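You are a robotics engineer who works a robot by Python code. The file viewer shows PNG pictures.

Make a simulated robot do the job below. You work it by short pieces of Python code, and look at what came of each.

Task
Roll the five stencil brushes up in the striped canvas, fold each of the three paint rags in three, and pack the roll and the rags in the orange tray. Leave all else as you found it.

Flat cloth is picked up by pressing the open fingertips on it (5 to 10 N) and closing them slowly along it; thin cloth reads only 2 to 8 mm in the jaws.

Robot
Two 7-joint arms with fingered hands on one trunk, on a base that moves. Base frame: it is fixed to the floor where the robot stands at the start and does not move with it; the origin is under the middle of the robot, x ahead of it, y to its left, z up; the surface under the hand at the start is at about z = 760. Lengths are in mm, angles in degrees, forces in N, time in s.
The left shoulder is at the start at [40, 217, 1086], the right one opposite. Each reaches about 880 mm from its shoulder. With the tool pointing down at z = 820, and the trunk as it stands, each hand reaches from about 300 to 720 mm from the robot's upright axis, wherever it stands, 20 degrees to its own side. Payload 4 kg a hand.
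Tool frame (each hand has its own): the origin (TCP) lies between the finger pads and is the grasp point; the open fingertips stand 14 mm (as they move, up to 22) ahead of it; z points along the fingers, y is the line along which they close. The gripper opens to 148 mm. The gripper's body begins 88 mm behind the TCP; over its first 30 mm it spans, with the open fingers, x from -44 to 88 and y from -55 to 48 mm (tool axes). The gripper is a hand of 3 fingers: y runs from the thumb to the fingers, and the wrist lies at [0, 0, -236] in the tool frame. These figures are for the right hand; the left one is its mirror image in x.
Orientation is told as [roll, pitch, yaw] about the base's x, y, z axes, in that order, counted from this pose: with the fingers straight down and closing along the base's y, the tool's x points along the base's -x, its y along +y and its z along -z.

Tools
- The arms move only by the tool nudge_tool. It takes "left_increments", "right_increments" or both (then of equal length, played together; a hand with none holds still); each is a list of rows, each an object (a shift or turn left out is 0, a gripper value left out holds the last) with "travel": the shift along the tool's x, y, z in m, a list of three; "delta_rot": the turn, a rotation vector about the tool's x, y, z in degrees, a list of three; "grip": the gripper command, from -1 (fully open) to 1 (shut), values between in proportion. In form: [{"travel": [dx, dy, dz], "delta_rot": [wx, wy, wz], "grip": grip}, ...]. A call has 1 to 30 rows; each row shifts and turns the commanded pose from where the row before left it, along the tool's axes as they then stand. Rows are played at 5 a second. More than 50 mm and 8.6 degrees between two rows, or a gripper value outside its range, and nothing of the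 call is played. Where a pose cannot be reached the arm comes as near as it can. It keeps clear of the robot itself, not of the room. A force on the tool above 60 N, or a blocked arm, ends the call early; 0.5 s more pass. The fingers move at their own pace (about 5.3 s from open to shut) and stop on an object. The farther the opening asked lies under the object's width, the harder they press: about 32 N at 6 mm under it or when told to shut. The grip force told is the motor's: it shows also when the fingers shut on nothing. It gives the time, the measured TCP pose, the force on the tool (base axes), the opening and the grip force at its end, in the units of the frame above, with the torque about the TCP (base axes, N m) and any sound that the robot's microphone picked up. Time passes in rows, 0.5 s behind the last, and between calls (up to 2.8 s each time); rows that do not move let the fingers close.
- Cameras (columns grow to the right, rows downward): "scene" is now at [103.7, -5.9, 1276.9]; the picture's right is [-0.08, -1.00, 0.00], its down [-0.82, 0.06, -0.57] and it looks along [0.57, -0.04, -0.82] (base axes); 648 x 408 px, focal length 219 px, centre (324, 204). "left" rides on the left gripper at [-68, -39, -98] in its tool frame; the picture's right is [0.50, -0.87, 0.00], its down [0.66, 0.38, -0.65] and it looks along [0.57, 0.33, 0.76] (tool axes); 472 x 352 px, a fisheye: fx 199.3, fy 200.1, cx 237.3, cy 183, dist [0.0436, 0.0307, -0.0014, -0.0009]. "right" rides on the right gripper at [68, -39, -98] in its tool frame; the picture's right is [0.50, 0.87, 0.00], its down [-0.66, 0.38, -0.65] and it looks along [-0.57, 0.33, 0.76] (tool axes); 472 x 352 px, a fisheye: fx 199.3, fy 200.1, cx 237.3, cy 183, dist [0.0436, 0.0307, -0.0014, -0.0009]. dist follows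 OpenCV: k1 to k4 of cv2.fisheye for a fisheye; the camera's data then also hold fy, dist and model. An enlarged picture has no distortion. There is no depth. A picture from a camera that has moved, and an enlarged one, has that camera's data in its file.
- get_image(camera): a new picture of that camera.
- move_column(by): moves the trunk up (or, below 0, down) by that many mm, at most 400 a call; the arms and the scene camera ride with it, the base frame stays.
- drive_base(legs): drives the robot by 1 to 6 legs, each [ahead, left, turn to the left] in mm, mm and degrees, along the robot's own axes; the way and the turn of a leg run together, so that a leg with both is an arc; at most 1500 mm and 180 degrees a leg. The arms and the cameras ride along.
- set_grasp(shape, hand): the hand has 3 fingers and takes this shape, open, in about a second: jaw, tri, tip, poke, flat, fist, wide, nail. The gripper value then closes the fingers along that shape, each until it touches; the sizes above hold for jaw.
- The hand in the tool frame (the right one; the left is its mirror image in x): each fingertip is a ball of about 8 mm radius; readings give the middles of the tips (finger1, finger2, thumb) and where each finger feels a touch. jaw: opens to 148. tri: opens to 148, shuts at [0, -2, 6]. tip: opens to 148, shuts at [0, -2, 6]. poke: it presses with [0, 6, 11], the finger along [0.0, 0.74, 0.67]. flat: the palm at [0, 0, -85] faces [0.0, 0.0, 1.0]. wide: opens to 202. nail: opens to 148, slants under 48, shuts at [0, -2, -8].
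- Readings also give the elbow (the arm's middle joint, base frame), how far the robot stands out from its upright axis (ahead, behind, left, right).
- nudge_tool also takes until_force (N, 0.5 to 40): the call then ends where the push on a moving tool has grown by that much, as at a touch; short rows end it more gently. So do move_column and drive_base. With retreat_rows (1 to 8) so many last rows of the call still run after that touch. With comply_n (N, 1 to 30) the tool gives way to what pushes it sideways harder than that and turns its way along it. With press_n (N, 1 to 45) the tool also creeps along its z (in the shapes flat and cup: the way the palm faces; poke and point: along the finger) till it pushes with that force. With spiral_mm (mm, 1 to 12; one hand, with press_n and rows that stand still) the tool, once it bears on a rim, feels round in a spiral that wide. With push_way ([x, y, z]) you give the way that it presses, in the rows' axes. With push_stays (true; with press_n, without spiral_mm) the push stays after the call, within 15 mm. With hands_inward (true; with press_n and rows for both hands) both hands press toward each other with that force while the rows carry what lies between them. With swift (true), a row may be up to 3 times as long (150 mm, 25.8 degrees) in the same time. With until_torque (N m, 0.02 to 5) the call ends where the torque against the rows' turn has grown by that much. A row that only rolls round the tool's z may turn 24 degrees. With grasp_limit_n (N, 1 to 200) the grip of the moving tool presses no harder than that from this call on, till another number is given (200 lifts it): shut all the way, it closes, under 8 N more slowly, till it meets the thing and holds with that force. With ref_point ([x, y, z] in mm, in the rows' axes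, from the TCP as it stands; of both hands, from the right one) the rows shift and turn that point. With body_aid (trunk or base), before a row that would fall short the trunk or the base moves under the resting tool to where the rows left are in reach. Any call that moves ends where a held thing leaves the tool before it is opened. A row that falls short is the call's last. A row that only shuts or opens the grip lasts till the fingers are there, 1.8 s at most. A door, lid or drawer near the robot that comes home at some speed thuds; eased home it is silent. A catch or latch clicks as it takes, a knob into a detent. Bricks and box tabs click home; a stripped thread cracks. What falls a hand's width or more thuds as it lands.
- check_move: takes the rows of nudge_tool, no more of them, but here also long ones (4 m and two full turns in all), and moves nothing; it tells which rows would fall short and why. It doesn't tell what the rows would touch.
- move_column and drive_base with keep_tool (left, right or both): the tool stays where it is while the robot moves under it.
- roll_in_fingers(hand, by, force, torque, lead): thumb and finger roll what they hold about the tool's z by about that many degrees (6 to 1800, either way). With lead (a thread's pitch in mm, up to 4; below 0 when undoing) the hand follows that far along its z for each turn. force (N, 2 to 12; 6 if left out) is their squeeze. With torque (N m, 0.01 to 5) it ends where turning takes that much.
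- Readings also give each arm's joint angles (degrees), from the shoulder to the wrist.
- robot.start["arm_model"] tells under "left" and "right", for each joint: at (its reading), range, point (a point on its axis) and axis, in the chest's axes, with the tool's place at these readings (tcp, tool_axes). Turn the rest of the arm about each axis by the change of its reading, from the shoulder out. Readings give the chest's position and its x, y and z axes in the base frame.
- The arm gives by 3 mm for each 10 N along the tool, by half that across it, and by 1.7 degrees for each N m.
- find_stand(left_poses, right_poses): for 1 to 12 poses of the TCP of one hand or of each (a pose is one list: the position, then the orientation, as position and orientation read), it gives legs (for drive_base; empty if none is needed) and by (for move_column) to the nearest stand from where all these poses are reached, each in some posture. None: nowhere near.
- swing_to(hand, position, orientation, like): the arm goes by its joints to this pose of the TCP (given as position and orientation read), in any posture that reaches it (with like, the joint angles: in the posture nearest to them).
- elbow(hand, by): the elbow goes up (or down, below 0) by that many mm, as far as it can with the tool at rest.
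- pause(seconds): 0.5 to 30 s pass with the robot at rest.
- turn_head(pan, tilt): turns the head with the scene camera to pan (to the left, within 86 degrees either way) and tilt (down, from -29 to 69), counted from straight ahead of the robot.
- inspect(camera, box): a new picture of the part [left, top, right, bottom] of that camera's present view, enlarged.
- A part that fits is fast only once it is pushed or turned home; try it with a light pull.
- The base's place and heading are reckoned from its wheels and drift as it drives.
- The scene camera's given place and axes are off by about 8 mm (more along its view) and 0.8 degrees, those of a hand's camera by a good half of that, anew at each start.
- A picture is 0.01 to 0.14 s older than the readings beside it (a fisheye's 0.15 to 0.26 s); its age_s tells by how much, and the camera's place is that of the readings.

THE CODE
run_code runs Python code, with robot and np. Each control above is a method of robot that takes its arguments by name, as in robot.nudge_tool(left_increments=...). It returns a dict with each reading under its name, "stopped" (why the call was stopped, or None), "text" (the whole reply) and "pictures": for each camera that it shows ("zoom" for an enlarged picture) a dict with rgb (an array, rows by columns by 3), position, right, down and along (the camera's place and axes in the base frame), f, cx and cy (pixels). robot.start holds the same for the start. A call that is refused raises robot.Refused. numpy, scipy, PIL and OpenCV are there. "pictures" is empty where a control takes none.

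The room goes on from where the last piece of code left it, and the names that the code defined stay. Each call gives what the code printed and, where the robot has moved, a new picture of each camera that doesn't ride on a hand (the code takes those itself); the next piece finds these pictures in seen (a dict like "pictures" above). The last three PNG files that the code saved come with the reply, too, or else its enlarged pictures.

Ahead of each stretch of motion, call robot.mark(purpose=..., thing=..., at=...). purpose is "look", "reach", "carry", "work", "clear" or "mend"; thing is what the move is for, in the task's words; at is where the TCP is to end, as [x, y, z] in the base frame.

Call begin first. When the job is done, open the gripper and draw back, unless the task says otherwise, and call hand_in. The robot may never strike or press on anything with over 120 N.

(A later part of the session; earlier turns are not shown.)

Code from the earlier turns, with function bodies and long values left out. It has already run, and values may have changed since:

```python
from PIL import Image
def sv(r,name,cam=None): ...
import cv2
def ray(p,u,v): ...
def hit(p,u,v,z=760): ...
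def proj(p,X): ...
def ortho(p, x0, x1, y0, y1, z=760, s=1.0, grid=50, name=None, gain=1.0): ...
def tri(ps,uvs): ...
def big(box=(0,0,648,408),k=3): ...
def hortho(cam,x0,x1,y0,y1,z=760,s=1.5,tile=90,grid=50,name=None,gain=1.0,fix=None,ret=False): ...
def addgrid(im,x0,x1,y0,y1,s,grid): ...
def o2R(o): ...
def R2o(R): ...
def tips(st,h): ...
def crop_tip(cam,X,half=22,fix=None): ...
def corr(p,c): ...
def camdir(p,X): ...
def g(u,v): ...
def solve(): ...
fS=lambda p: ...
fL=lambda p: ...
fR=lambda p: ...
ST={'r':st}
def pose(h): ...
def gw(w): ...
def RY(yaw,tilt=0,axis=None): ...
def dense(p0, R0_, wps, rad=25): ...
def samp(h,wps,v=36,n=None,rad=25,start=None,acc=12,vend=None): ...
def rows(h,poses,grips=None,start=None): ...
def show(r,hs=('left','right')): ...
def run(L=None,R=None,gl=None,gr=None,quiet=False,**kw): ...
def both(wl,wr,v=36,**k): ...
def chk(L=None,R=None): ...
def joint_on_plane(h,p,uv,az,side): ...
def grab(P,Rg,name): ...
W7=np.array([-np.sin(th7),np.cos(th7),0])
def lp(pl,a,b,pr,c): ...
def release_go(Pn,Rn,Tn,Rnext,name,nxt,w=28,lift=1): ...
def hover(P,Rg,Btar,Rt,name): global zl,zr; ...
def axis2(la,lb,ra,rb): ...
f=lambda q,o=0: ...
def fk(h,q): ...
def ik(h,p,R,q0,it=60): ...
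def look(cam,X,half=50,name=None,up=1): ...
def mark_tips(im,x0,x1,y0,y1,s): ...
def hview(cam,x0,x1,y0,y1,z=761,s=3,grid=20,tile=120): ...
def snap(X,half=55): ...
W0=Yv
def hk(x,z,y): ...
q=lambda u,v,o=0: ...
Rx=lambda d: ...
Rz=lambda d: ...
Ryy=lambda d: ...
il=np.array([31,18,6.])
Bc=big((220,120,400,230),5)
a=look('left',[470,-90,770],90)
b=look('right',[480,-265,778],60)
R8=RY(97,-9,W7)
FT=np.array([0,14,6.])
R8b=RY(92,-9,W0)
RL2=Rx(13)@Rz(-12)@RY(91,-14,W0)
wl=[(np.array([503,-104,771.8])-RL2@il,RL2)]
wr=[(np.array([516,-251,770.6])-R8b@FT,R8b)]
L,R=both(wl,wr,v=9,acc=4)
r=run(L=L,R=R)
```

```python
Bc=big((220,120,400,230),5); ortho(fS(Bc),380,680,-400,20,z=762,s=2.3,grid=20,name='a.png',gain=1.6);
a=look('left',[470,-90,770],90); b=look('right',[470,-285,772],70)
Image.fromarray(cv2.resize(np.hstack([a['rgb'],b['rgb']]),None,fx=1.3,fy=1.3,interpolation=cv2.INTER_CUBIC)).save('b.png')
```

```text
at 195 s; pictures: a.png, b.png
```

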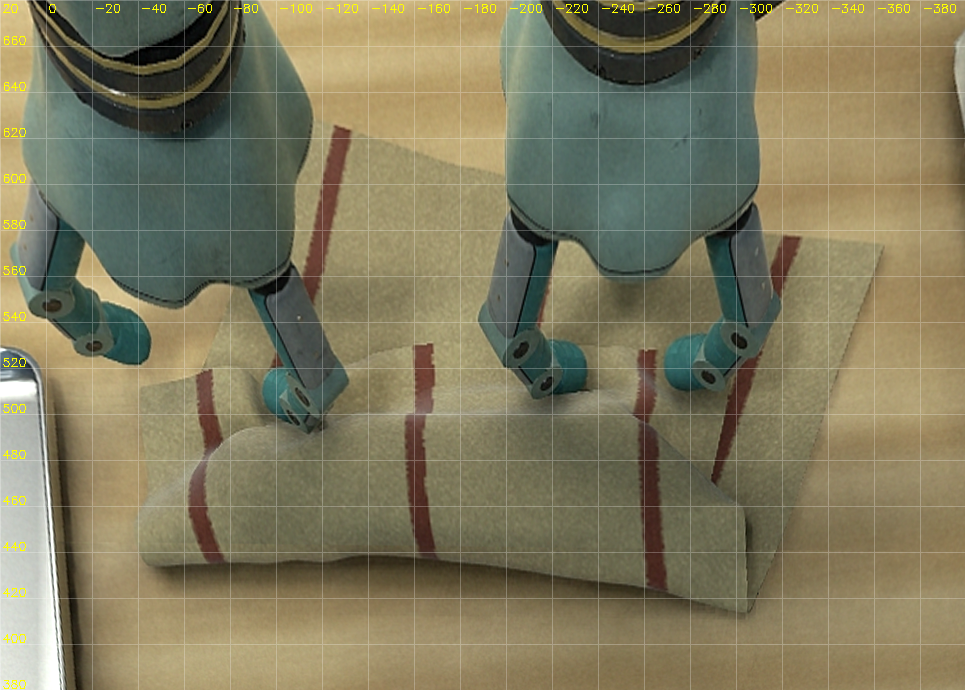

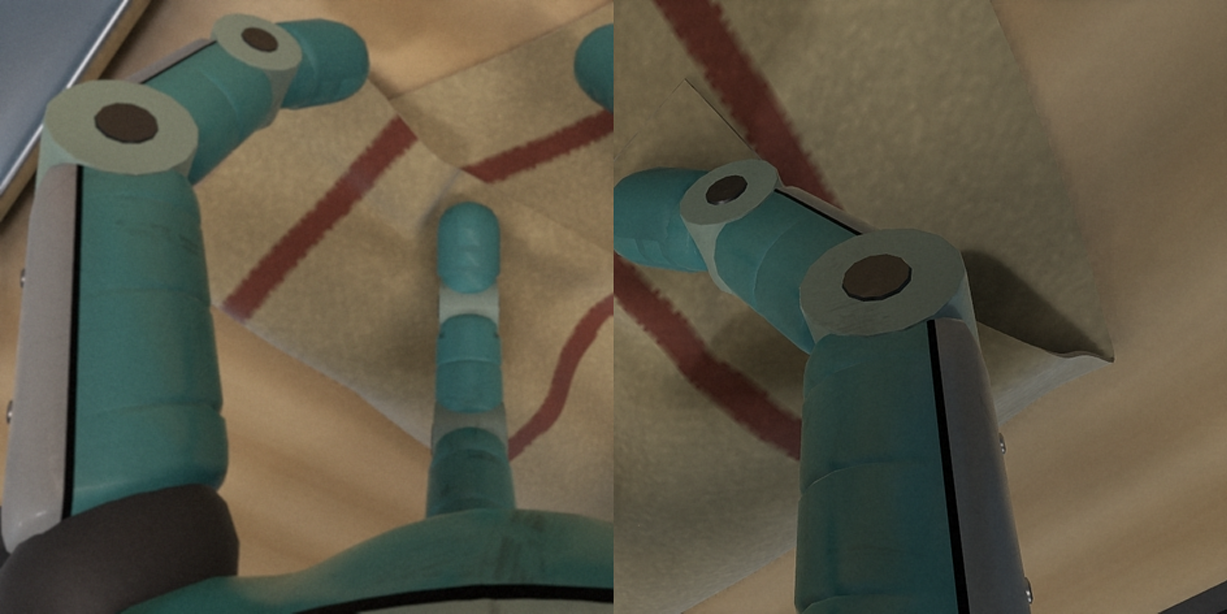

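```python
def uv_(deg): t=np.radians(deg); return np.array([np.cos(t),np.sin(t),0]),np.array([-np.sin(t),np.cos(t),0])
ub,wb=uv_(-14); Rb=RY(76)
Fm=np.array([598.,-227,0])
PL=Fm+76*wb+6*ub; PR=Fm-76*wb+6*ub
pl,Rl=pose('left');pr,Rr=pose('right')
L,R=both([(pl+[8,0,22],Rl),(PL+[-20,8,810],Rb),(PL+[0,0,788],Rb)],[(pr+[8,-4,25],Rr),(PR+[-12,0,808],Rb),(PR+[0,0,788],Rb)],v=24,rad=15)
ex=lambda P,sg:[(P-16*sg*wb-11*ub+[0,0,775],Rb),(P-16*sg*wb-165*ub+[0,0,920],Rb),(P-16*sg*wb-270*ub+[0,0,790],Rb)]
chk(L=L+ex(PL,1),R=R+ex(PR,-1))
```

```text
every row is in reach
left fingertips at the last pose, as now bent (base frame): [[347.0, -72.0, 785.0], [332.0, -132.0, 785.0], [392.0, -115.0, 785.0]]
right fingertips at the last pose, as now bent (base frame): [[308.0, -241.0, 783.0], [320.0, -194.0, 783.0], [355.0, -228.0, 783.0]]
at 195 s; pictures: scene
```

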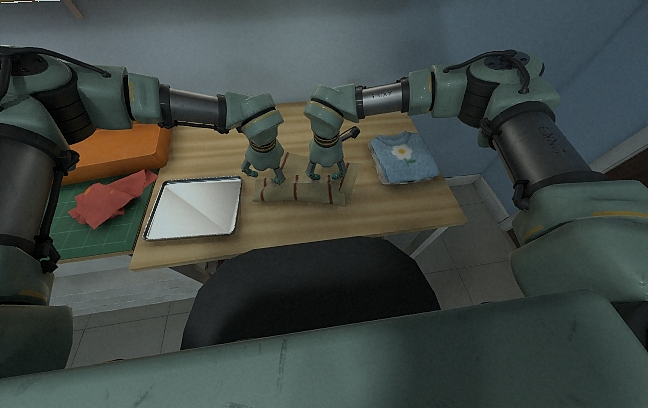

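```python
robot.mark(purpose='reach',thing='striped canvas far edge',at=list(PL+[0,0,788]))
r=run(L=L,R=R,gl=gw(40),gr=gw(40))
Image.fromarray(np.hstack([hview('left',540,680,-230,-70),hview('right',540,680,-390,-230)])).save('a.png')
Bc=big((220,120,400,230),5); ortho(fS(Bc),380,680,-400,20,z=762,s=2.0,grid=20,name='b.png',gain=1.6);
a=robot.get_image(camera='left')['pictures']['left'];b=robot.get_image(camera='right')['pictures']['right']
Image.fromarray(np.hstack([a['rgb'],b['rgb']])).save('c.png')
```

```text
left [622.8, -154.8, 787.8] [0.1, 0.0, 76.1] F [-0.7, 0.1, 0.0] w 39.4 gf 0.0 tips [[-23.8, 14.1, 6.4], [24.3, 13.7, 6.6], [-0.2, -27.9, 5.3]]
right [585.0, -303.0, 787.5] [0.3, 0.3, 75.5] F [-0.4, -0.7, -0.3] w 40.0 gf 0.1 tips [[24.5, 15.2, 5.2], [-24.2, 14.5, 6.7], [0.3, -28.8, 5.8]]
 t 197.8 stopped None {"left joints allow a turn about the tool's z of": [160.0, -180.0], "right joints allow a turn about the tool's z of": [150.0, -220.0]}
at 198 s; pictures: scene, a.png, b.png, c.png
```

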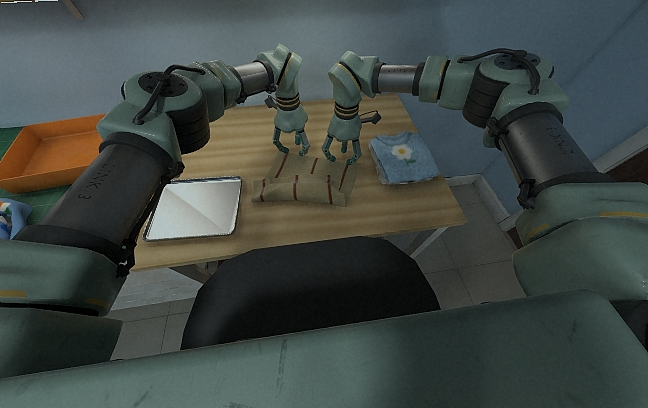

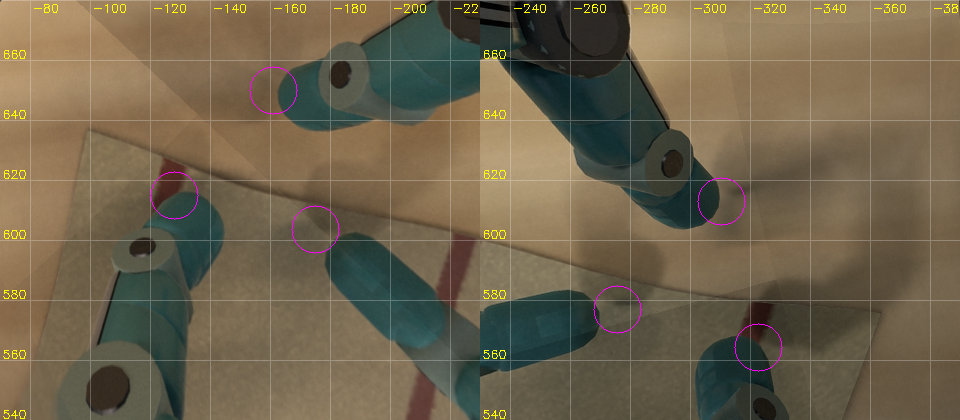

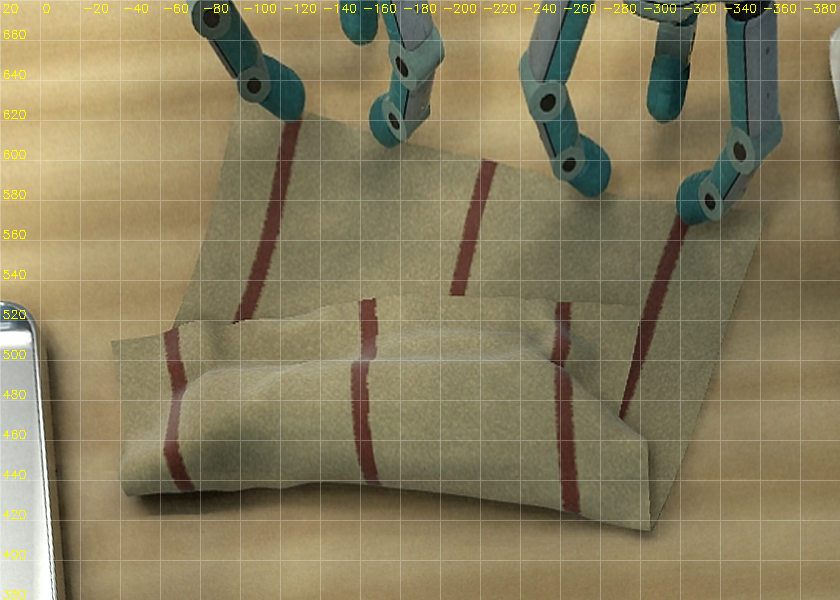

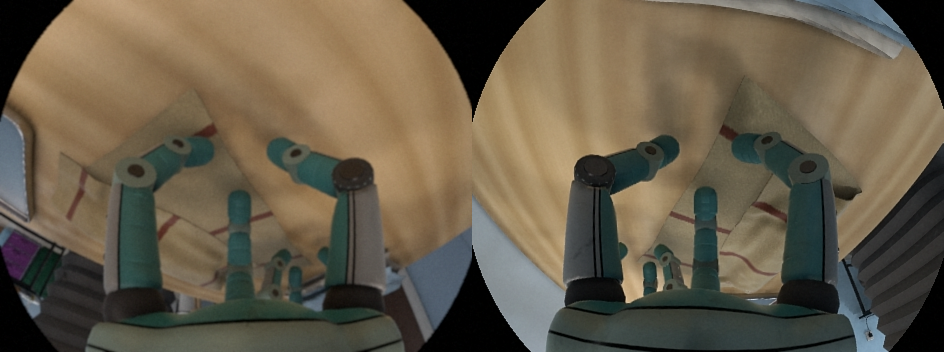

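```python
def pinch(hs,shift=None,press=6,zt=777.5,limit=25,n=8):
    # hs: {hand:(xy,R)}
    a={}
    n0=max(len(samp(h,[(np.r_[p[:2],zt],R)],v=5,acc=2.5)) for h,(p,R) in hs.items())
    P={h:samp(h,[(np.r_[p[:2],zt],R)],v=5,acc=2.5,n=n0) for h,(p,R) in hs.items()}
    r=run(L=P.get('left'),R=P.get('right'),until_force=6,quiet=True)
    if r['stopped']: print('descent stop',[r[h+'_position'] for h in hs])
    r=robot.nudge_tool(**{h+'_increments':[{'travel':[0,0,0.0005]},{},{},{}] for h in hs},press_n=press); ST['r']=r
    print('pressed',[(r[h+'_position'],r[h+'_contact_force']) for h in hs],r['stopped'])
    for h,(p,R) in hs.items():
        s=np.zeros(3) if not shift else np.array(shift[h],float)
        a[h+'_increments']=[{'travel':[float(x) for x in R.T@s/6000] if i<6 else [0,0,0],'grip':1} for i in range(n)]
    r=robot.nudge_tool(**a,grasp_limit_n=limit); ST['r']=r; show(r,list(hs)); return r
robot.mark(purpose='reach',thing='striped canvas far edge',at=[610,-167,775])
r=pinch({'left':(np.array([621.5,-154.5,0]),RY(75)),'right':(np.array([586,-303,0]),RY(78))},shift={'left':-13*wb-8*ub,'right':13*wb-8*ub})
def pics2(half=45):
    a=look('left',pose('left')[0]-[0,0,8],half); b=look('right',pose('right')[0]-[0,0,8],half)
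    Image.fromarray(np.hstack([a['rgb'],b['rgb']])).save('a.png')
pics2(); look('scene',[540,-215,770],45,'b.png');
```

```text
pressed [([621.5, -154.2, 776.8], [-0.2, -0.1, 6.9]), ([586.2, -302.4, 775.8], [-1.0, -0.9, 7.6])] None
left [610.9, -165.3, 777.4] [0.1, 0.0, 75.2] F [-0.1, 0.1, 7.0] w 0.0 gf 25.4 tips [[-4.9, 3.3, 6.2], [10.8, 6.1, 5.5], [0.0, -5.0, 7.1]]
right [582.1, -287.9, 775.4] [-0.5, -0.2, 78.2] F [9.5, -20.5, 9.1] w 0.0 gf 25.2 tips [[7.2, 6.0, 6.0], [-5.9, 2.6, 5.0], [-0.3, -4.0, 5.8]]
 t 203.6 stopped None {'left_mean force': [0.45, -0.44, 7.06], 'right_mean force': [-0.36, -0.64, 7.97], "left joints allow a turn about the tool's z of": [170.0, -180.0], "right joints allow a turn about the tool's z of": [150.0, -220.0]}
at 207 s; pictures: scene, a.png, b.png
```

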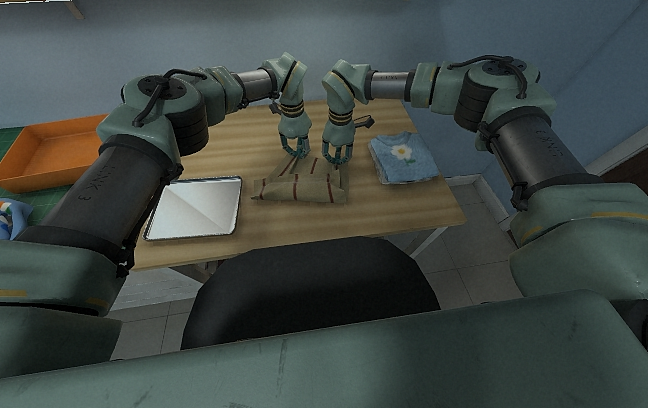

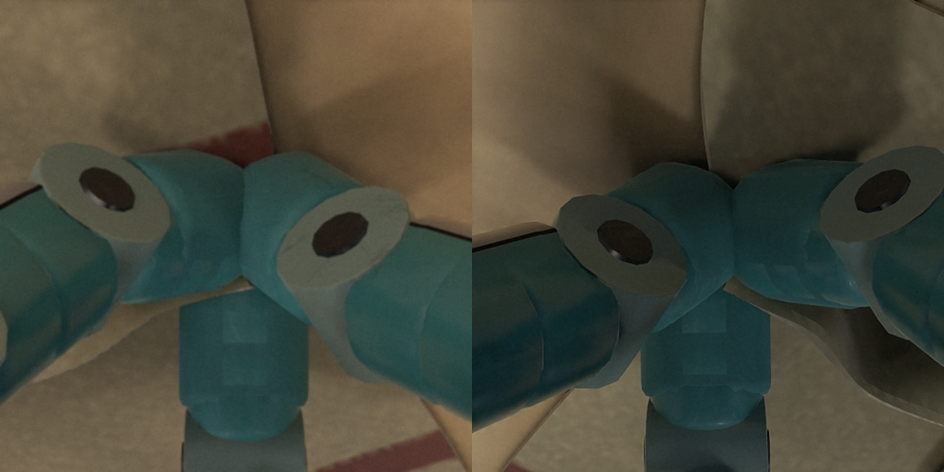

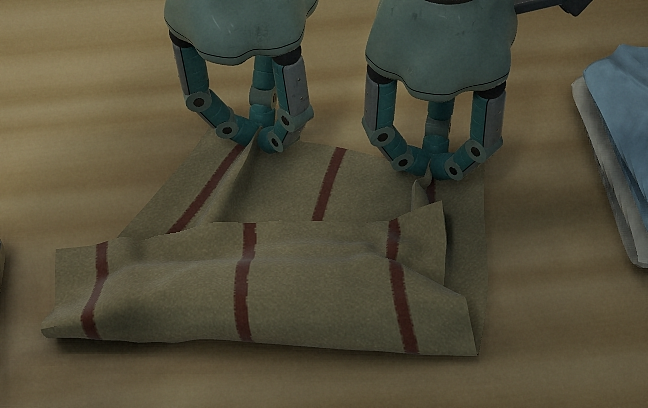

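```python
pl,Rl=pose('left');pr,Rr=pose('right')
def arc(p,ph,rho=146,dz=0): t=np.radians(ph); return p+(-rho+rho*np.cos(t))*ub+[0,0,(rho-6)*np.sin(t)+dz]
phs=[2,5,9,14,20,26,32,38,44,50,55,59,62,64]
L=[(arc(pl,a),Rl) for a in phs];R=[(arc(pr,a),Rr) for a in phs]
robot.mark(purpose='work',thing='striped canvas',at=list(L[-1][0]))
r=run(L=L,R=R,gl=1,gr=1)
snap([480,-195,800],55)
```

```text
left [531.3, -145.4, 898.7] [0.3, 0.0, 75.2] F [0.1, -0.6, -1.0] w 0.0 gf 24.8 tips [[-4.8, 3.8, 5.9], [9.1, 5.9, 4.9], [0.0, -5.0, 7.1]]
right [502.3, -268.2, 897.3] [0.1, 0.1, 78.2] F [-0.9, -0.8, -1.8] w 0.0 gf 25.1 tips [[6.0, 5.2, 5.2], [-6.8, 3.4, 5.1], [0.1, -3.0, 6.0]]
 t 211.0 stopped None {"left joints allow a turn about the tool's z of": [180.0, -180.0], "right joints allow a turn about the tool's z of": [140.0, -230.0]}
at 214 s; pictures: scene, a.png, b.png
```

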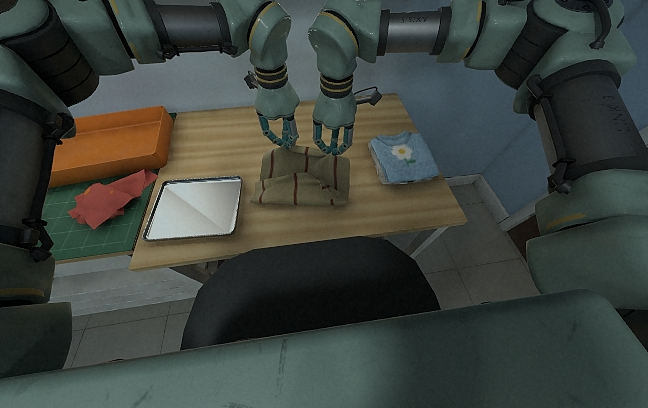

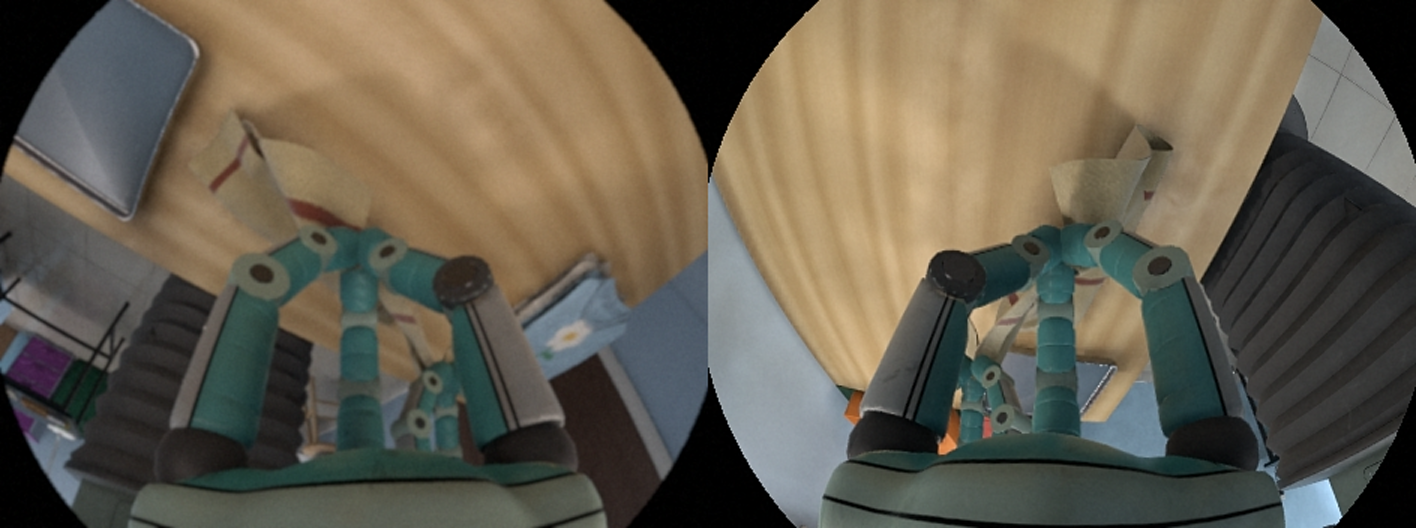

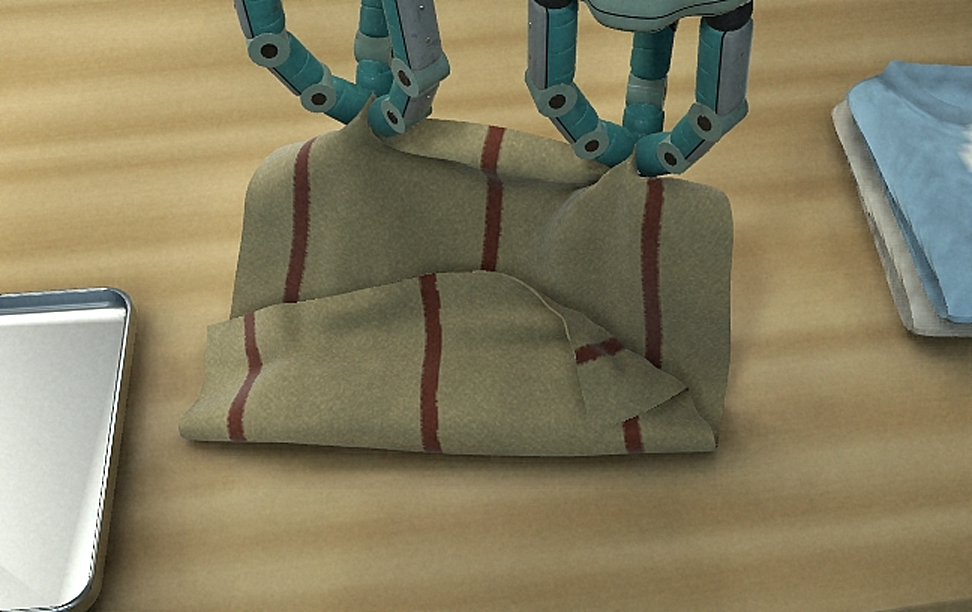

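```python
pl0,pr0=pl.copy(),pr.copy()
seq=[(66,148),(69,152),(72,157),(75,162),(78,167),(80,172),(82,177),(84,181),(85,184),(86,185)]
L=[(arc(pl0,a,rh),Rl) for a,rh in seq];R=[(arc(pr0,a,rh),Rr) for a,rh in seq]
robot.mark(purpose='work',thing='striped canvas',at=list(L[-1][0]))
r=run(L=L,R=R,gl=1,gr=1)
snap([440,-185,810],60)
```

```text
left [443.1, -123.0, 956.0] [0.2, 0.0, 75.1] F [0.5, 0.0, -0.7] w 0.0 gf 24.6 tips [[-4.8, 3.8, 5.9], [9.1, 5.9, 4.9], [0.0, -5.0, 7.1]]
right [414.9, -246.2, 953.5] [-1.0, -0.1, 78.2] F [-0.7, -0.4, -0.9] w 0.0 gf 24.8 tips [[6.0, 5.2, 5.2], [-6.8, 3.4, 5.1], [0.1, -3.0, 6.0]]
 t 217.2 stopped None {"left joints allow a turn about the tool's z of": [190.0, -180.0], "right joints allow a turn about the tool's z of": [130.0, -250.0]}
at 220 s; pictures: scene, a.png, b.png
```

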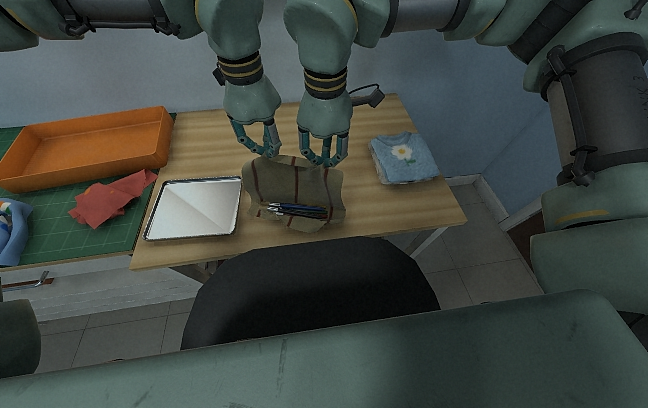

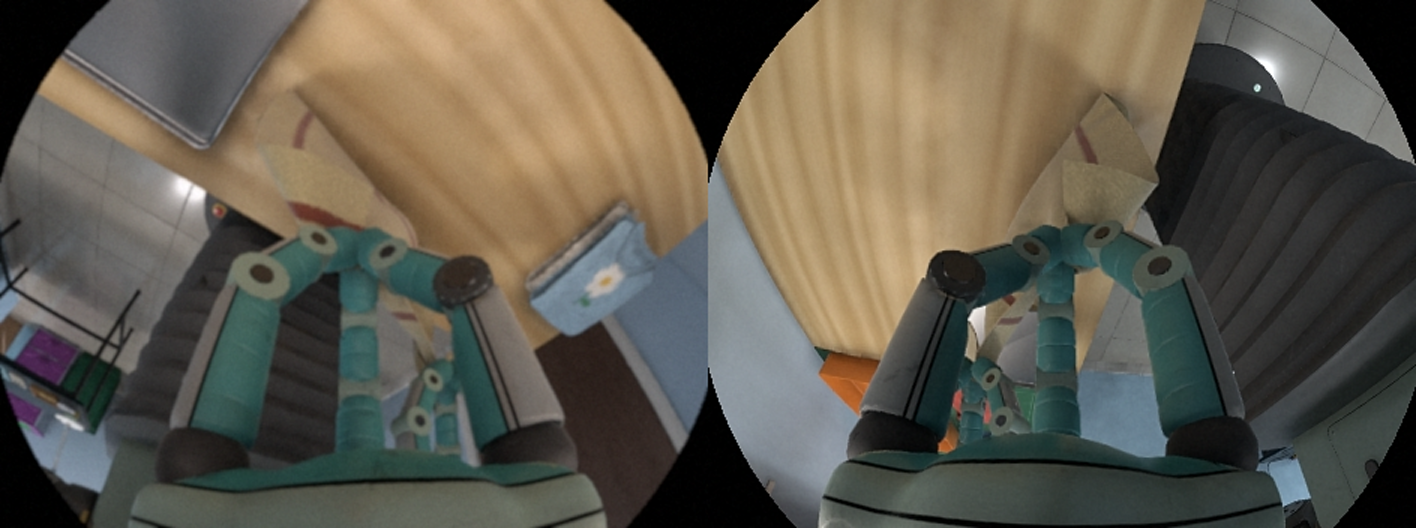

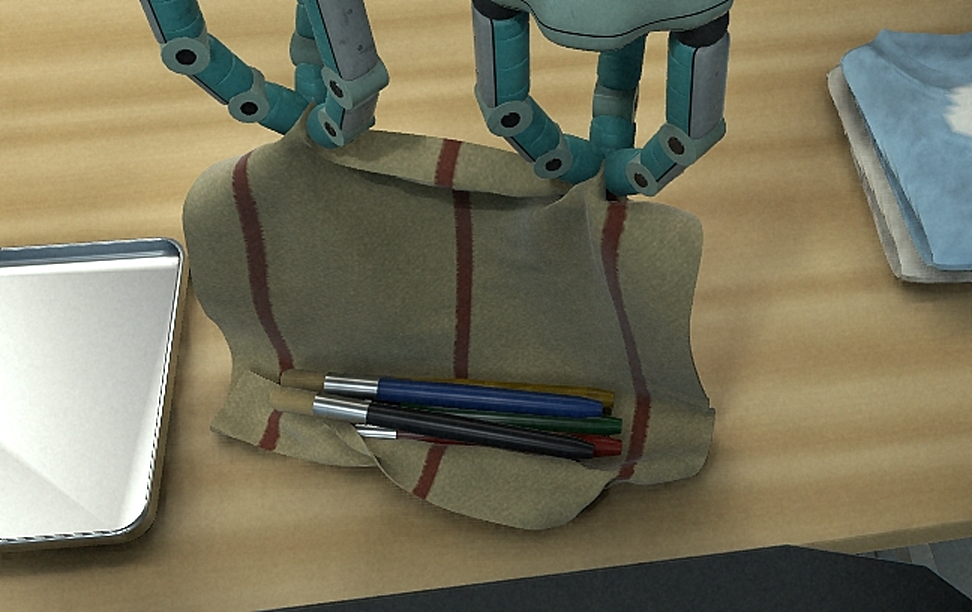

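```python
mid=(pl0+pr0)/2; hw=np.linalg.norm((pl0-pr0)[:2])/2
seq=[(83,185),(78,185),(71,185),(63,185),(54,185),(45,185),(36,185),(28,185),(21,185)]
L=[(arc(pl0,a,rh),Rl) for a,rh in seq];R=[(arc(pr0,a,rh),Rr) for a,rh in seq]
u4,w4=uv_(4); m2=np.array([648,-190,778.5])
a0=np.degrees(np.arctan2((pl0-pr0)[1],(pl0-pr0)[0]))-90; dA=4-a0; print(a0,hw)
L+=samp('left',[(m2+hw*w4-12*u4+[0,0,14],Rz(dA*0.85)@Rl),(m2+hw*w4,Rz(dA)@Rl)],n=11,start=L[-1],v=12,acc=6)
R+=samp('right',[(m2-hw*w4-12*u4+[0,0,14],Rz(dA*0.85)@Rr),(m2-hw*w4,Rz(dA)@Rr)],n=11,start=R[-1],v=12,acc=6)
print([round(np.linalg.norm(a[0]-b[0])) for a,b in zip(L,R)]); chk(L=L,R=R)
robot.mark(purpose='mend',thing='striped canvas',at=list(L[-1][0]))
r=run(L=L,R=R,gl=1,gr=1)
snap([500,-185,770],55)
```

```text
-13.219679403416237 62.96864298998349
[126, 126, 126, 126, 126, 126, 126, 126, 126, 126, 125, 125, 125, 125, 126, 126, 126, 126, 126, 126]
every row is in reach
left fingertips at the last pose, as now bent (base frame): [[641.0, -123.0, 773.0], [640.0, -137.0, 773.0], [650.0, -128.0, 772.0]]
right fingertips at the last pose, as now bent (base frame): [[648.0, -259.0, 773.0], [649.0, -246.0, 773.0], [655.0, -252.0, 772.0]]
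left [648.6, -128.4, 778.7] [-0.1, 0.1, 92.4] F [-0.8, -0.2, 0.1] w 0.0 gf 24.9 tips [[-4.8, 3.8, 5.9], [9.1, 5.9, 4.9], [0.0, -5.0, 7.1]]
right [652.1, -252.8, 777.6] [-0.3, -0.5, 95.5] F [-0.8, 0.0, -0.4] w 0.0 gf 24.8 tips [[6.0, 5.2, 5.2], [-6.8, 3.4, 5.1], [0.1, -3.0, 6.0]]
 t 229.3 stopped None {"left joints allow a turn about the tool's z of": [160.0, -190.0], "right joints allow a turn about the tool's z of": [170.0, -180.0]}
at 232 s; pictures: scene, a.png, b.png
```

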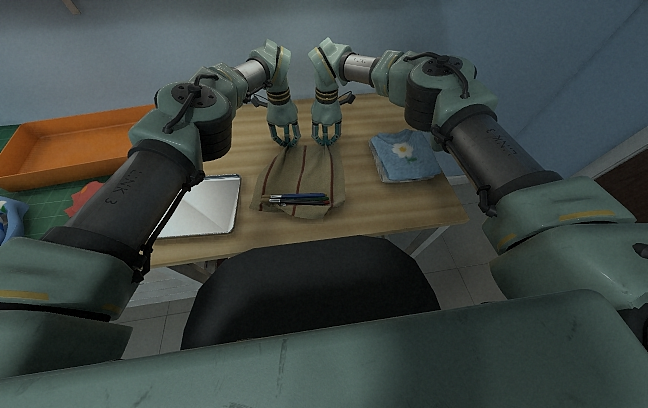

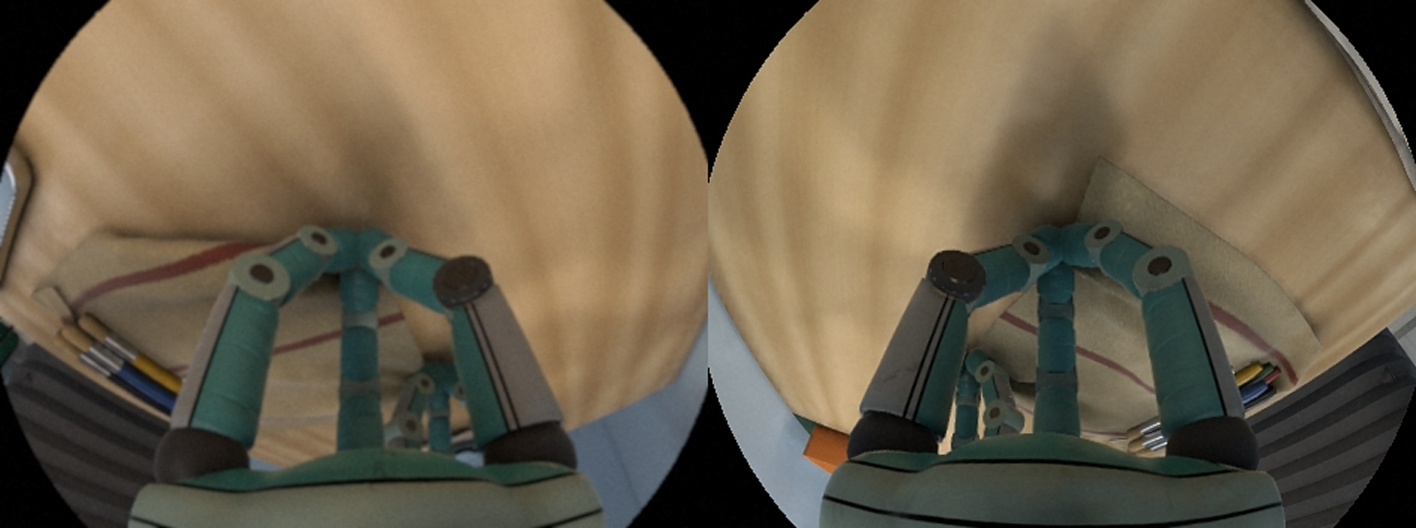

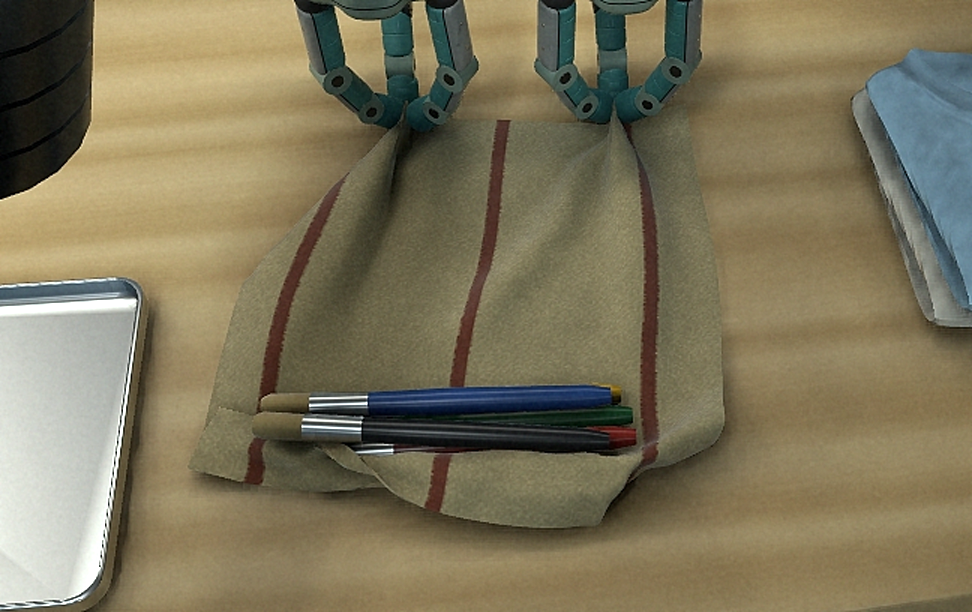

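```python
z1=look('scene',[410,-130,770],22); z2=look('scene',[410,-250,770],22)
Image.fromarray(np.clip(np.hstack([z1['rgb'],z2['rgb']])*1.7,0,255).astype(np.uint8)).save('a.png')
a=look('left',[430,-110,772],35); b=look('right',[430,-280,772],35)
Image.fromarray(cv2.resize(np.hstack([a['rgb'],b['rgb']]),None,fx=1.3,fy=1.3,interpolation=cv2.INTER_CUBIC)).save('b.png')
Bc=big((220,120,400,240),5); ortho(fS(Bc),330,700,-380,0,z=762,s=2.0,grid=20,name='c.png',gain=1.6);
```

```text
at 243 s; pictures: a.png, b.png, c.png
```

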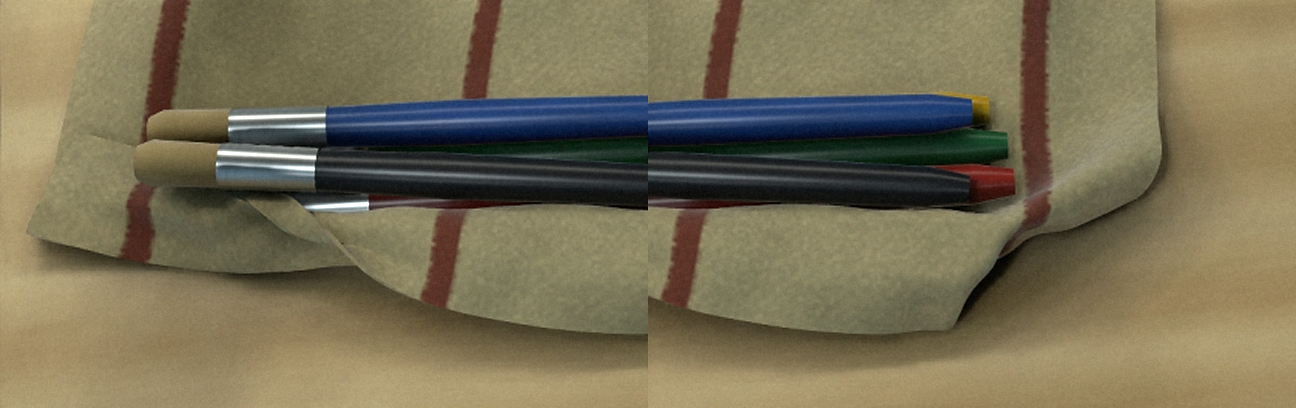

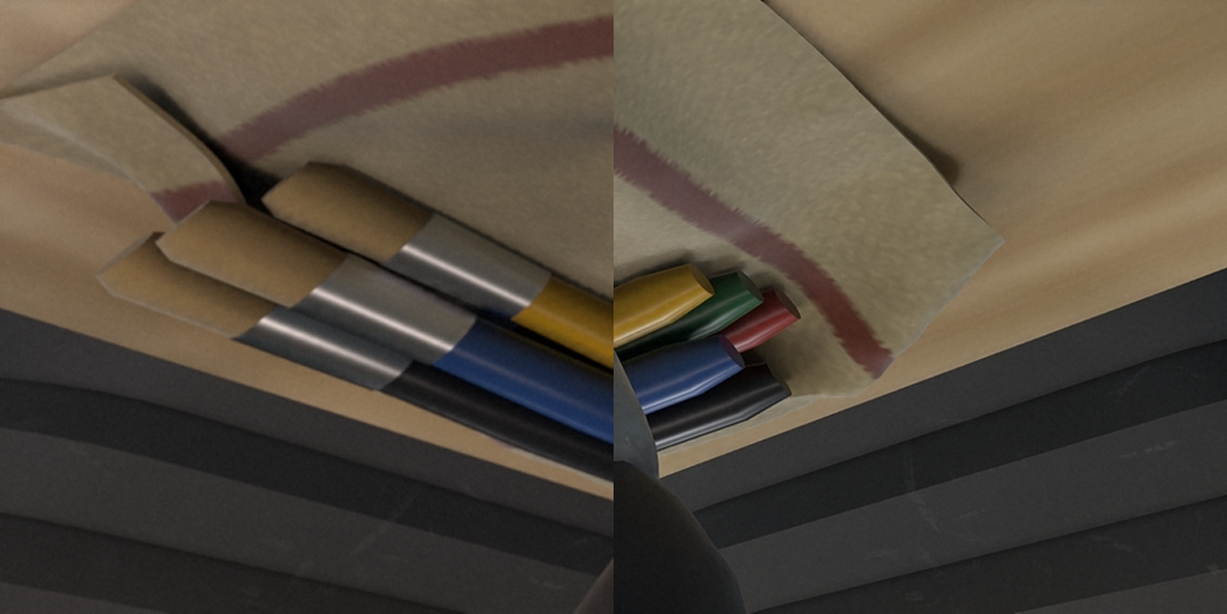

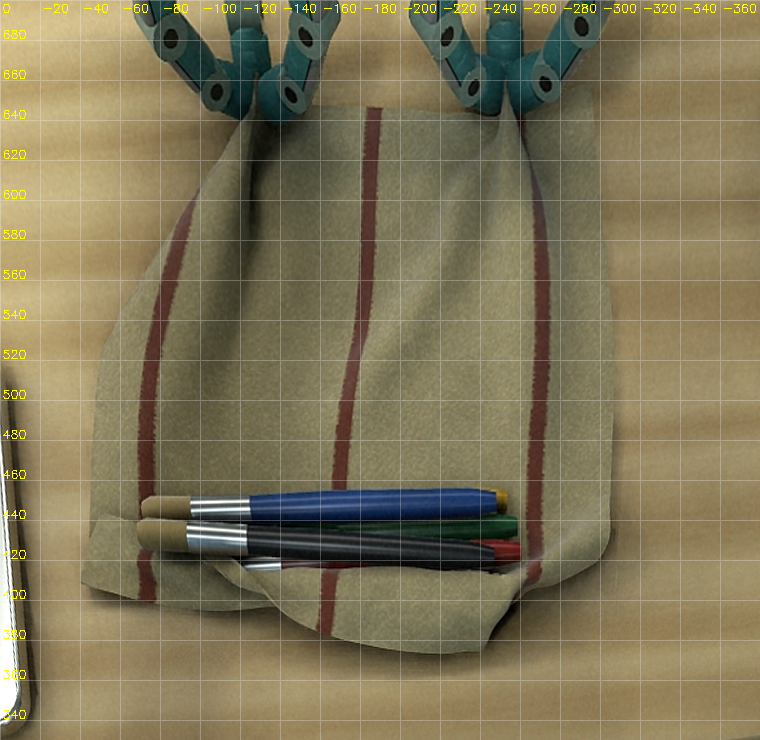

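```python
k=1/1.3
for n,s_,h_ in [('black L',(135,160),(103,275)),('blue L',(148,124),(162,243))]:
    X,e=tri([z1,a],[s_,(h_[0]*k,h_[1]*k)]); print(n,X.round(),e)
for n,s_,h_ in [('black R',(970,185),(781,378)),('red',(1015,180),(789,305)),('green',(1007,145),(752,288)),('blue',(972,110),(733,353)),('yellow',(990,108),(703,283)),('crease R',(1158,185),(1003,240)),('stripe3 top',(1034,225),(880,368))]:
    X,e=tri([z2,b],[(s_[0]-648,s_[1]),((h_[0]-614)*k,h_[1]*k)]); print(n,X.round(),e)
print('yellow L',hit(a,270*k,200*k,769).round())
for n,uv in [('mid edge',(435,307)),('mid crest',(447,208))]:
    print(n,[hit(z1,*uv,zz).round() for zz in (765,775,785)])
print([hit(z2,950-648,329,zz).round() for zz in (765,775,785)])
```

```text
black L [418. -78. 786.] [array([3.5, 0. ]), array([-5.5, -0.9])]
blue L [433. -79. 783.] [array([ 3.3, -0. ]), array([-5.2, -1. ])]
black R [ 412. -247.  779.] [array([-0.3, -0. ]), array([ 0.4, -0.1])]
red [ 421. -260.  768.] [array([-1.3, -0.2]), array([ 1.4, -0.5])]
green [ 434. -258.  767.] [array([-0.9, -0.1]), array([ 1. , -0.4])]
blue [ 438. -248.  780.] [array([-0.9, -0.2]), array([ 1. , -0.4])]
yellow [ 447. -253.  767.] [array([-1.7, -0.4]), array([ 1.8, -0.8])]
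crease R [ 417. -302.  770.] [array([-0.4,  0.1]), array([ 0.7, -0.1])]
stripe3 top [ 399. -264.  779.] [array([-2.5, -0.4]), array([ 2.7, -0.8])]
yellow L [435. -86. 769.]
mid edge [array([ 381., -163.,  765.]), array([ 375., -164.,  775.]), array([ 370., -166.,  785.])]
mid crest [array([ 414., -164.,  765.]), array([ 408., -166.,  775.]), array([ 402., -167.,  785.])]
[array([ 373., -241.,  765.]), array([ 367., -241.,  775.]), array([ 362., -241.,  785.])]
at 243 s; pictures: none, as the robot has not moved
```

```python
pl,Rl=pose('left');pr,Rr=pose('right')
robot.mark(purpose='clear',thing='striped canvas far edge',at=[560,-290,840])
R=[(pr+[0,-2*i,-1],Rr) for i in range(1,7)]
R+=samp('right',[(pr+[-5,-14,35],Rr),([540,-285,840],RY(92,-15,W0))],start=R[-1],v=25)
r=run(R=R,gr=gw(40),quiet=True)
robot.mark(purpose='mend',thing='striped canvas corner',at=[640,-145,779])
L=samp('left',[(pl+[-8,8,45],Rl),(pl+[-16,22,82],Rl)],v=14,acc=7)
r=run(L=L,gl=1)
z=look('scene',[560,-150,790],45); Image.fromarray(np.clip(z['rgb']*1.5,0,255).astype(np.uint8)).save('b.png')
a=robot.get_image(camera='left')['pictures']['left'];b=robot.get_image(camera='right')['pictures']['right']
Image.fromarray(np.hstack([a['rgb'],b['rgb']])).save('a.png')
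```

```text
left [628.7, -105.6, 860.5] [-0.2, 0.1, 92.4] F [-0.4, -0.2, 0.0] w 0.0 gf 24.3 tips [[-4.8, 3.8, 5.9], [9.1, 5.9, 4.9], [0.0, -5.0, 7.1]]
 t 250.5 stopped None {"left joints allow a turn about the tool's z of": [170.0, -170.0]}
at 251 s; pictures: scene, b.png, a.png
```

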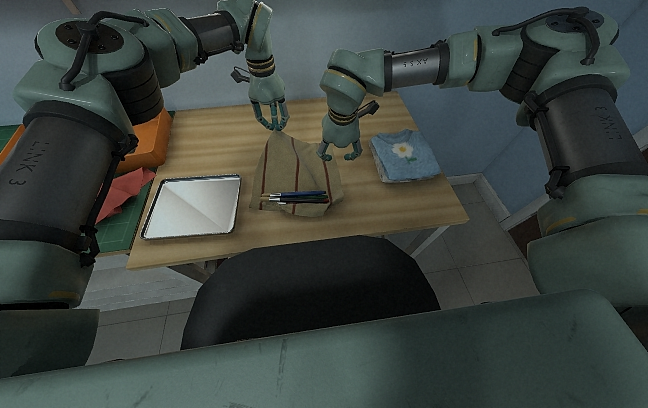

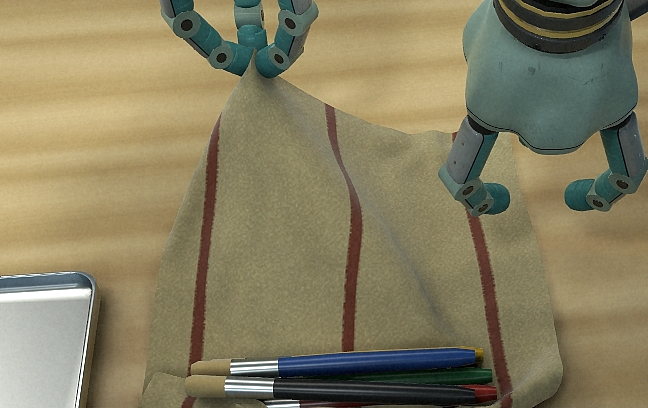

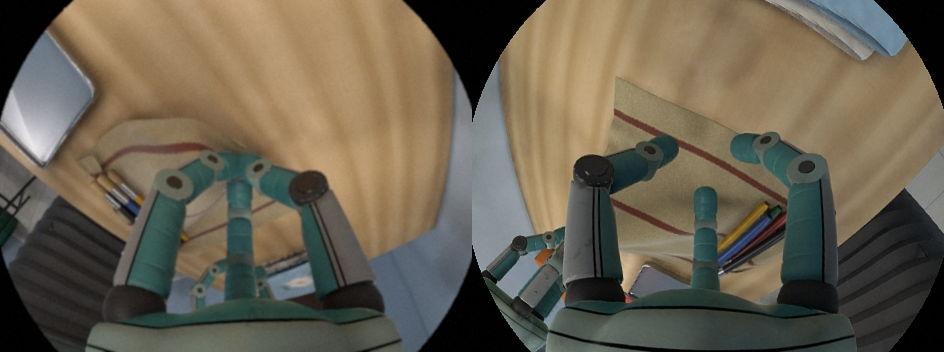

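```python
b=look('right',[610,-100,800],45); a=look('left',[590,-90,790],70)
Image.fromarray(np.hstack([a['rgb'],cv2.resize(b['rgb'],(472,472))])).save('a.png')
```

```text
at 251 s; pictures: a.png
```

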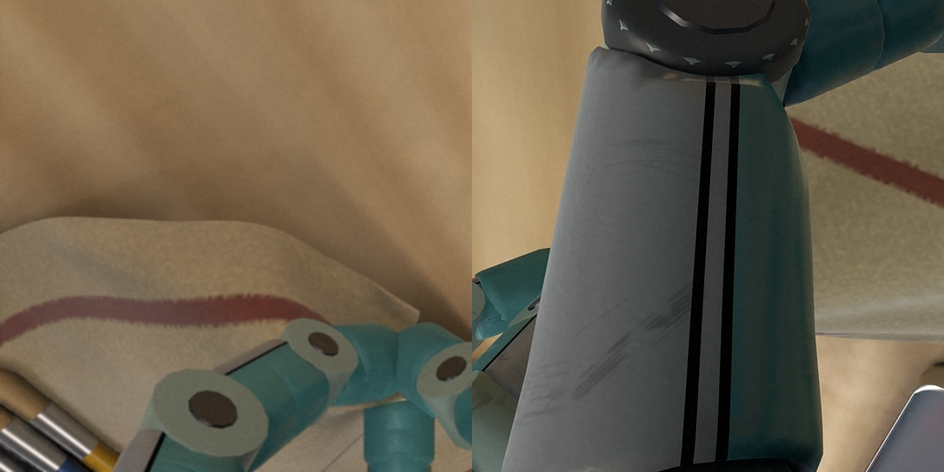

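```python
robot.mark(purpose='mend',thing='striped canvas corner',at=[648,-122,778])
L=samp('left',[([634,-90,842],Rl),([638,-112,826],Rl),([644,-140,800],Rl),([647,-146,779],Rl),([648,-120,778],Rl)],v=12,acc=6,rad=10)
r=run(L=L,gl=1)
z=look('scene',[560,-150,790],45); Image.fromarray(np.clip(z['rgb']*1.5,0,255).astype(np.uint8)).save('b.png')
sv(robot.get_image(camera='left'),'a.png');
```

```text
left [650.3, -120.6, 778.3] [-0.1, 0.0, 92.4] F [-0.1, -1.4, 0.2] w 0.0 gf 24.9 tips [[-4.8, 3.8, 5.9], [9.1, 5.9, 4.9], [0.0, -5.0, 7.1]]
 t 254.2 stopped None {"left joints allow a turn about the tool's z of": [160.0, -190.0]}
at 254 s; pictures: scene, b.png, a.png
```

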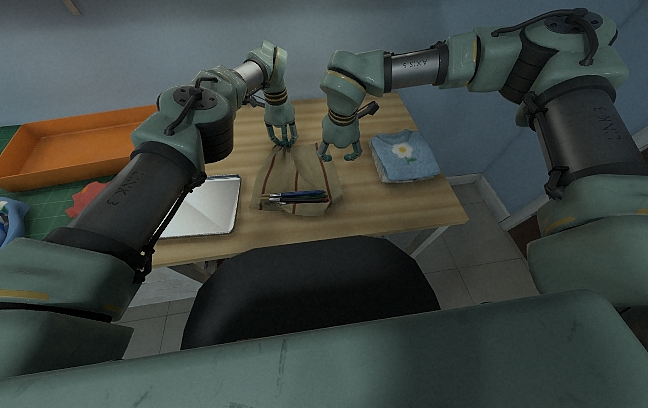

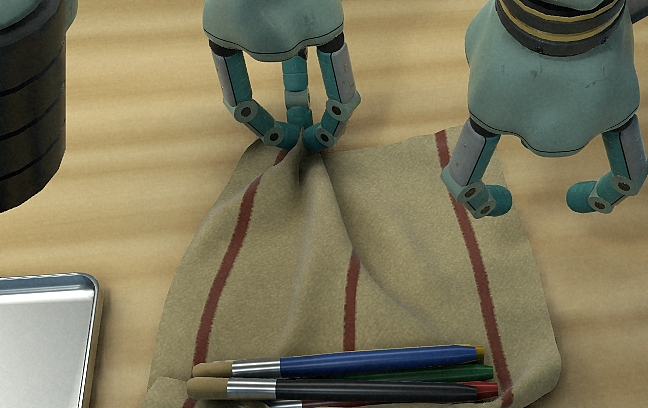

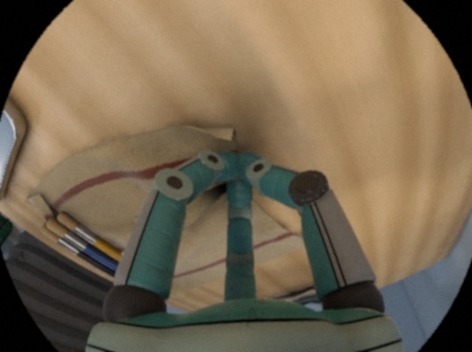

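```python
print([hit(z,u,v,761).round() for u,v in [(441,132),(462,126),(350,151),(560,385),(258,140)]])
e3=hit(z,441,132,761); 
R9=RY(98,-9,W0); FT=np.array([0,14,6.])
c=np.array([e3[0]-16,e3[1]+12,0])
robot.mark(purpose='mend',thing='striped canvas far edge',at=list(c+[0,0,771]-R9@FT))
print(c); 
wr=[(c+[-15,-5,815]-R9@FT,R9),(c+[0,0,776]-R9@FT,R9)]
chk(R=wr+[(c+[0,0,770]-R9@FT,R9)])
```

```text
[array([ 660., -223.,  761.]), array([ 666., -238.,  761.]), array([ 641., -157.,  761.]), array([ 437., -298.,  761.]), array([653., -89., 761.])]
[ 643.82676041 -210.60789403    0.        ]
right hand would fall short: row 2, 3 (row 2: the arm would meet the other arm; short by 26.0 mm and 0.0 degrees; another posture of the arm reaches the last pose; with body_aid the robot looks for a place from which the rows are in reach)
right fingertips at the last pose, as now bent (base frame): [[648.0, -235.0, 771.0], [641.0, -188.0, 770.0], [685.0, -206.0, 778.0]]
at 254 s; pictures: scene
```

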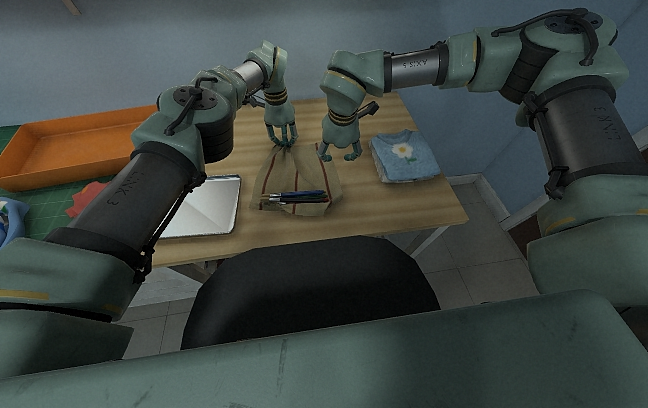

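```python
R9=Rx(-8)@RY(95,-9,W0); ir=np.array([-24,14,6.])
c=np.array([648.,-233,0])
robot.mark(purpose='mend',thing='striped canvas far edge',at=list(c+[0,0,771]-R9@ir))
r=run(R=samp('right',[(c+[-15,-8,812]-R9@ir,R9),(c+[0,0,775]-R9@ir,R9)],v=22,rad=15),quiet=True)
r=run(R=[(c+[0,0,zz]-R9@ir,R9) for zz in (773,771.5,770.5,769.5,768.7)],until_force=3)
pl,Rl=pose('left');pr,Rr=pose('right')
robot.mark(purpose='mend',thing='striped canvas far edge',at=[646,-80,777])
fr=np.array([0.08,0.22,0.4,0.6,0.78,0.92,1])
L=[(pl+f*np.array([-4,30,-1.5]),Rl) for f in fr]; R=[(pr+f*np.array([0,-26,0]),Rr) for f in fr]
L+=[(L[-1][0]+[-1*i,3*i,0],Rl) for i in range(1,11)]; R+=[R[-1]]*10
r=run(L=L,R=R,gl=[1]*7+[gw(64)]*10)
z=look('scene',[560,-150,770],50); Image.fromarray(np.clip(z['rgb']*1.5,0,255).astype(np.uint8)).save('b.png')
a=robot.get_image(camera='left')['pictures']['left'];b=robot.get_image(camera='right')['pictures']['right']
Image.fromarray(np.hstack([a['rgb'],b['rgb']])).save('a.png')
```

```text
right [662.7, -254.4, 781.1] [-8.5, 8.8, 94.8] F [-0.2, 0.0, 0.2] w 39.8 gf 0.0 tips [[24.9, 14.2, 6.5], [-24.5, 13.6, 5.8], [0.2, -29.0, 5.7]]
 t 258.0 stopped None {"right joints allow a turn about the tool's z of": [160.0, -190.0]}
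left [633.9, -59.9, 777.4] [-0.1, 0.1, 92.5] F [-0.1, -1.6, 0.1] w 64.0 gf 0.1 tips [[-34.5, 19.1, 5.2], [35.7, 19.6, 5.5], [0.0, -40.0, 5.4]]
right [662.5, -280.1, 780.9] [-8.4, 8.7, 94.9] F [-0.8, 0.1, 2.6] w 39.8 gf 0.0 tips [[24.9, 14.2, 6.5], [-24.5, 13.6, 5.8], [0.2, -29.0, 5.7]]
 t 261.9 stopped None {"left joints allow a turn about the tool's z of": [170.0, -170.0], "right joints allow a turn about the tool's z of": [160.0, -190.0]}
at 262 s; pictures: scene, b.png, a.png
```

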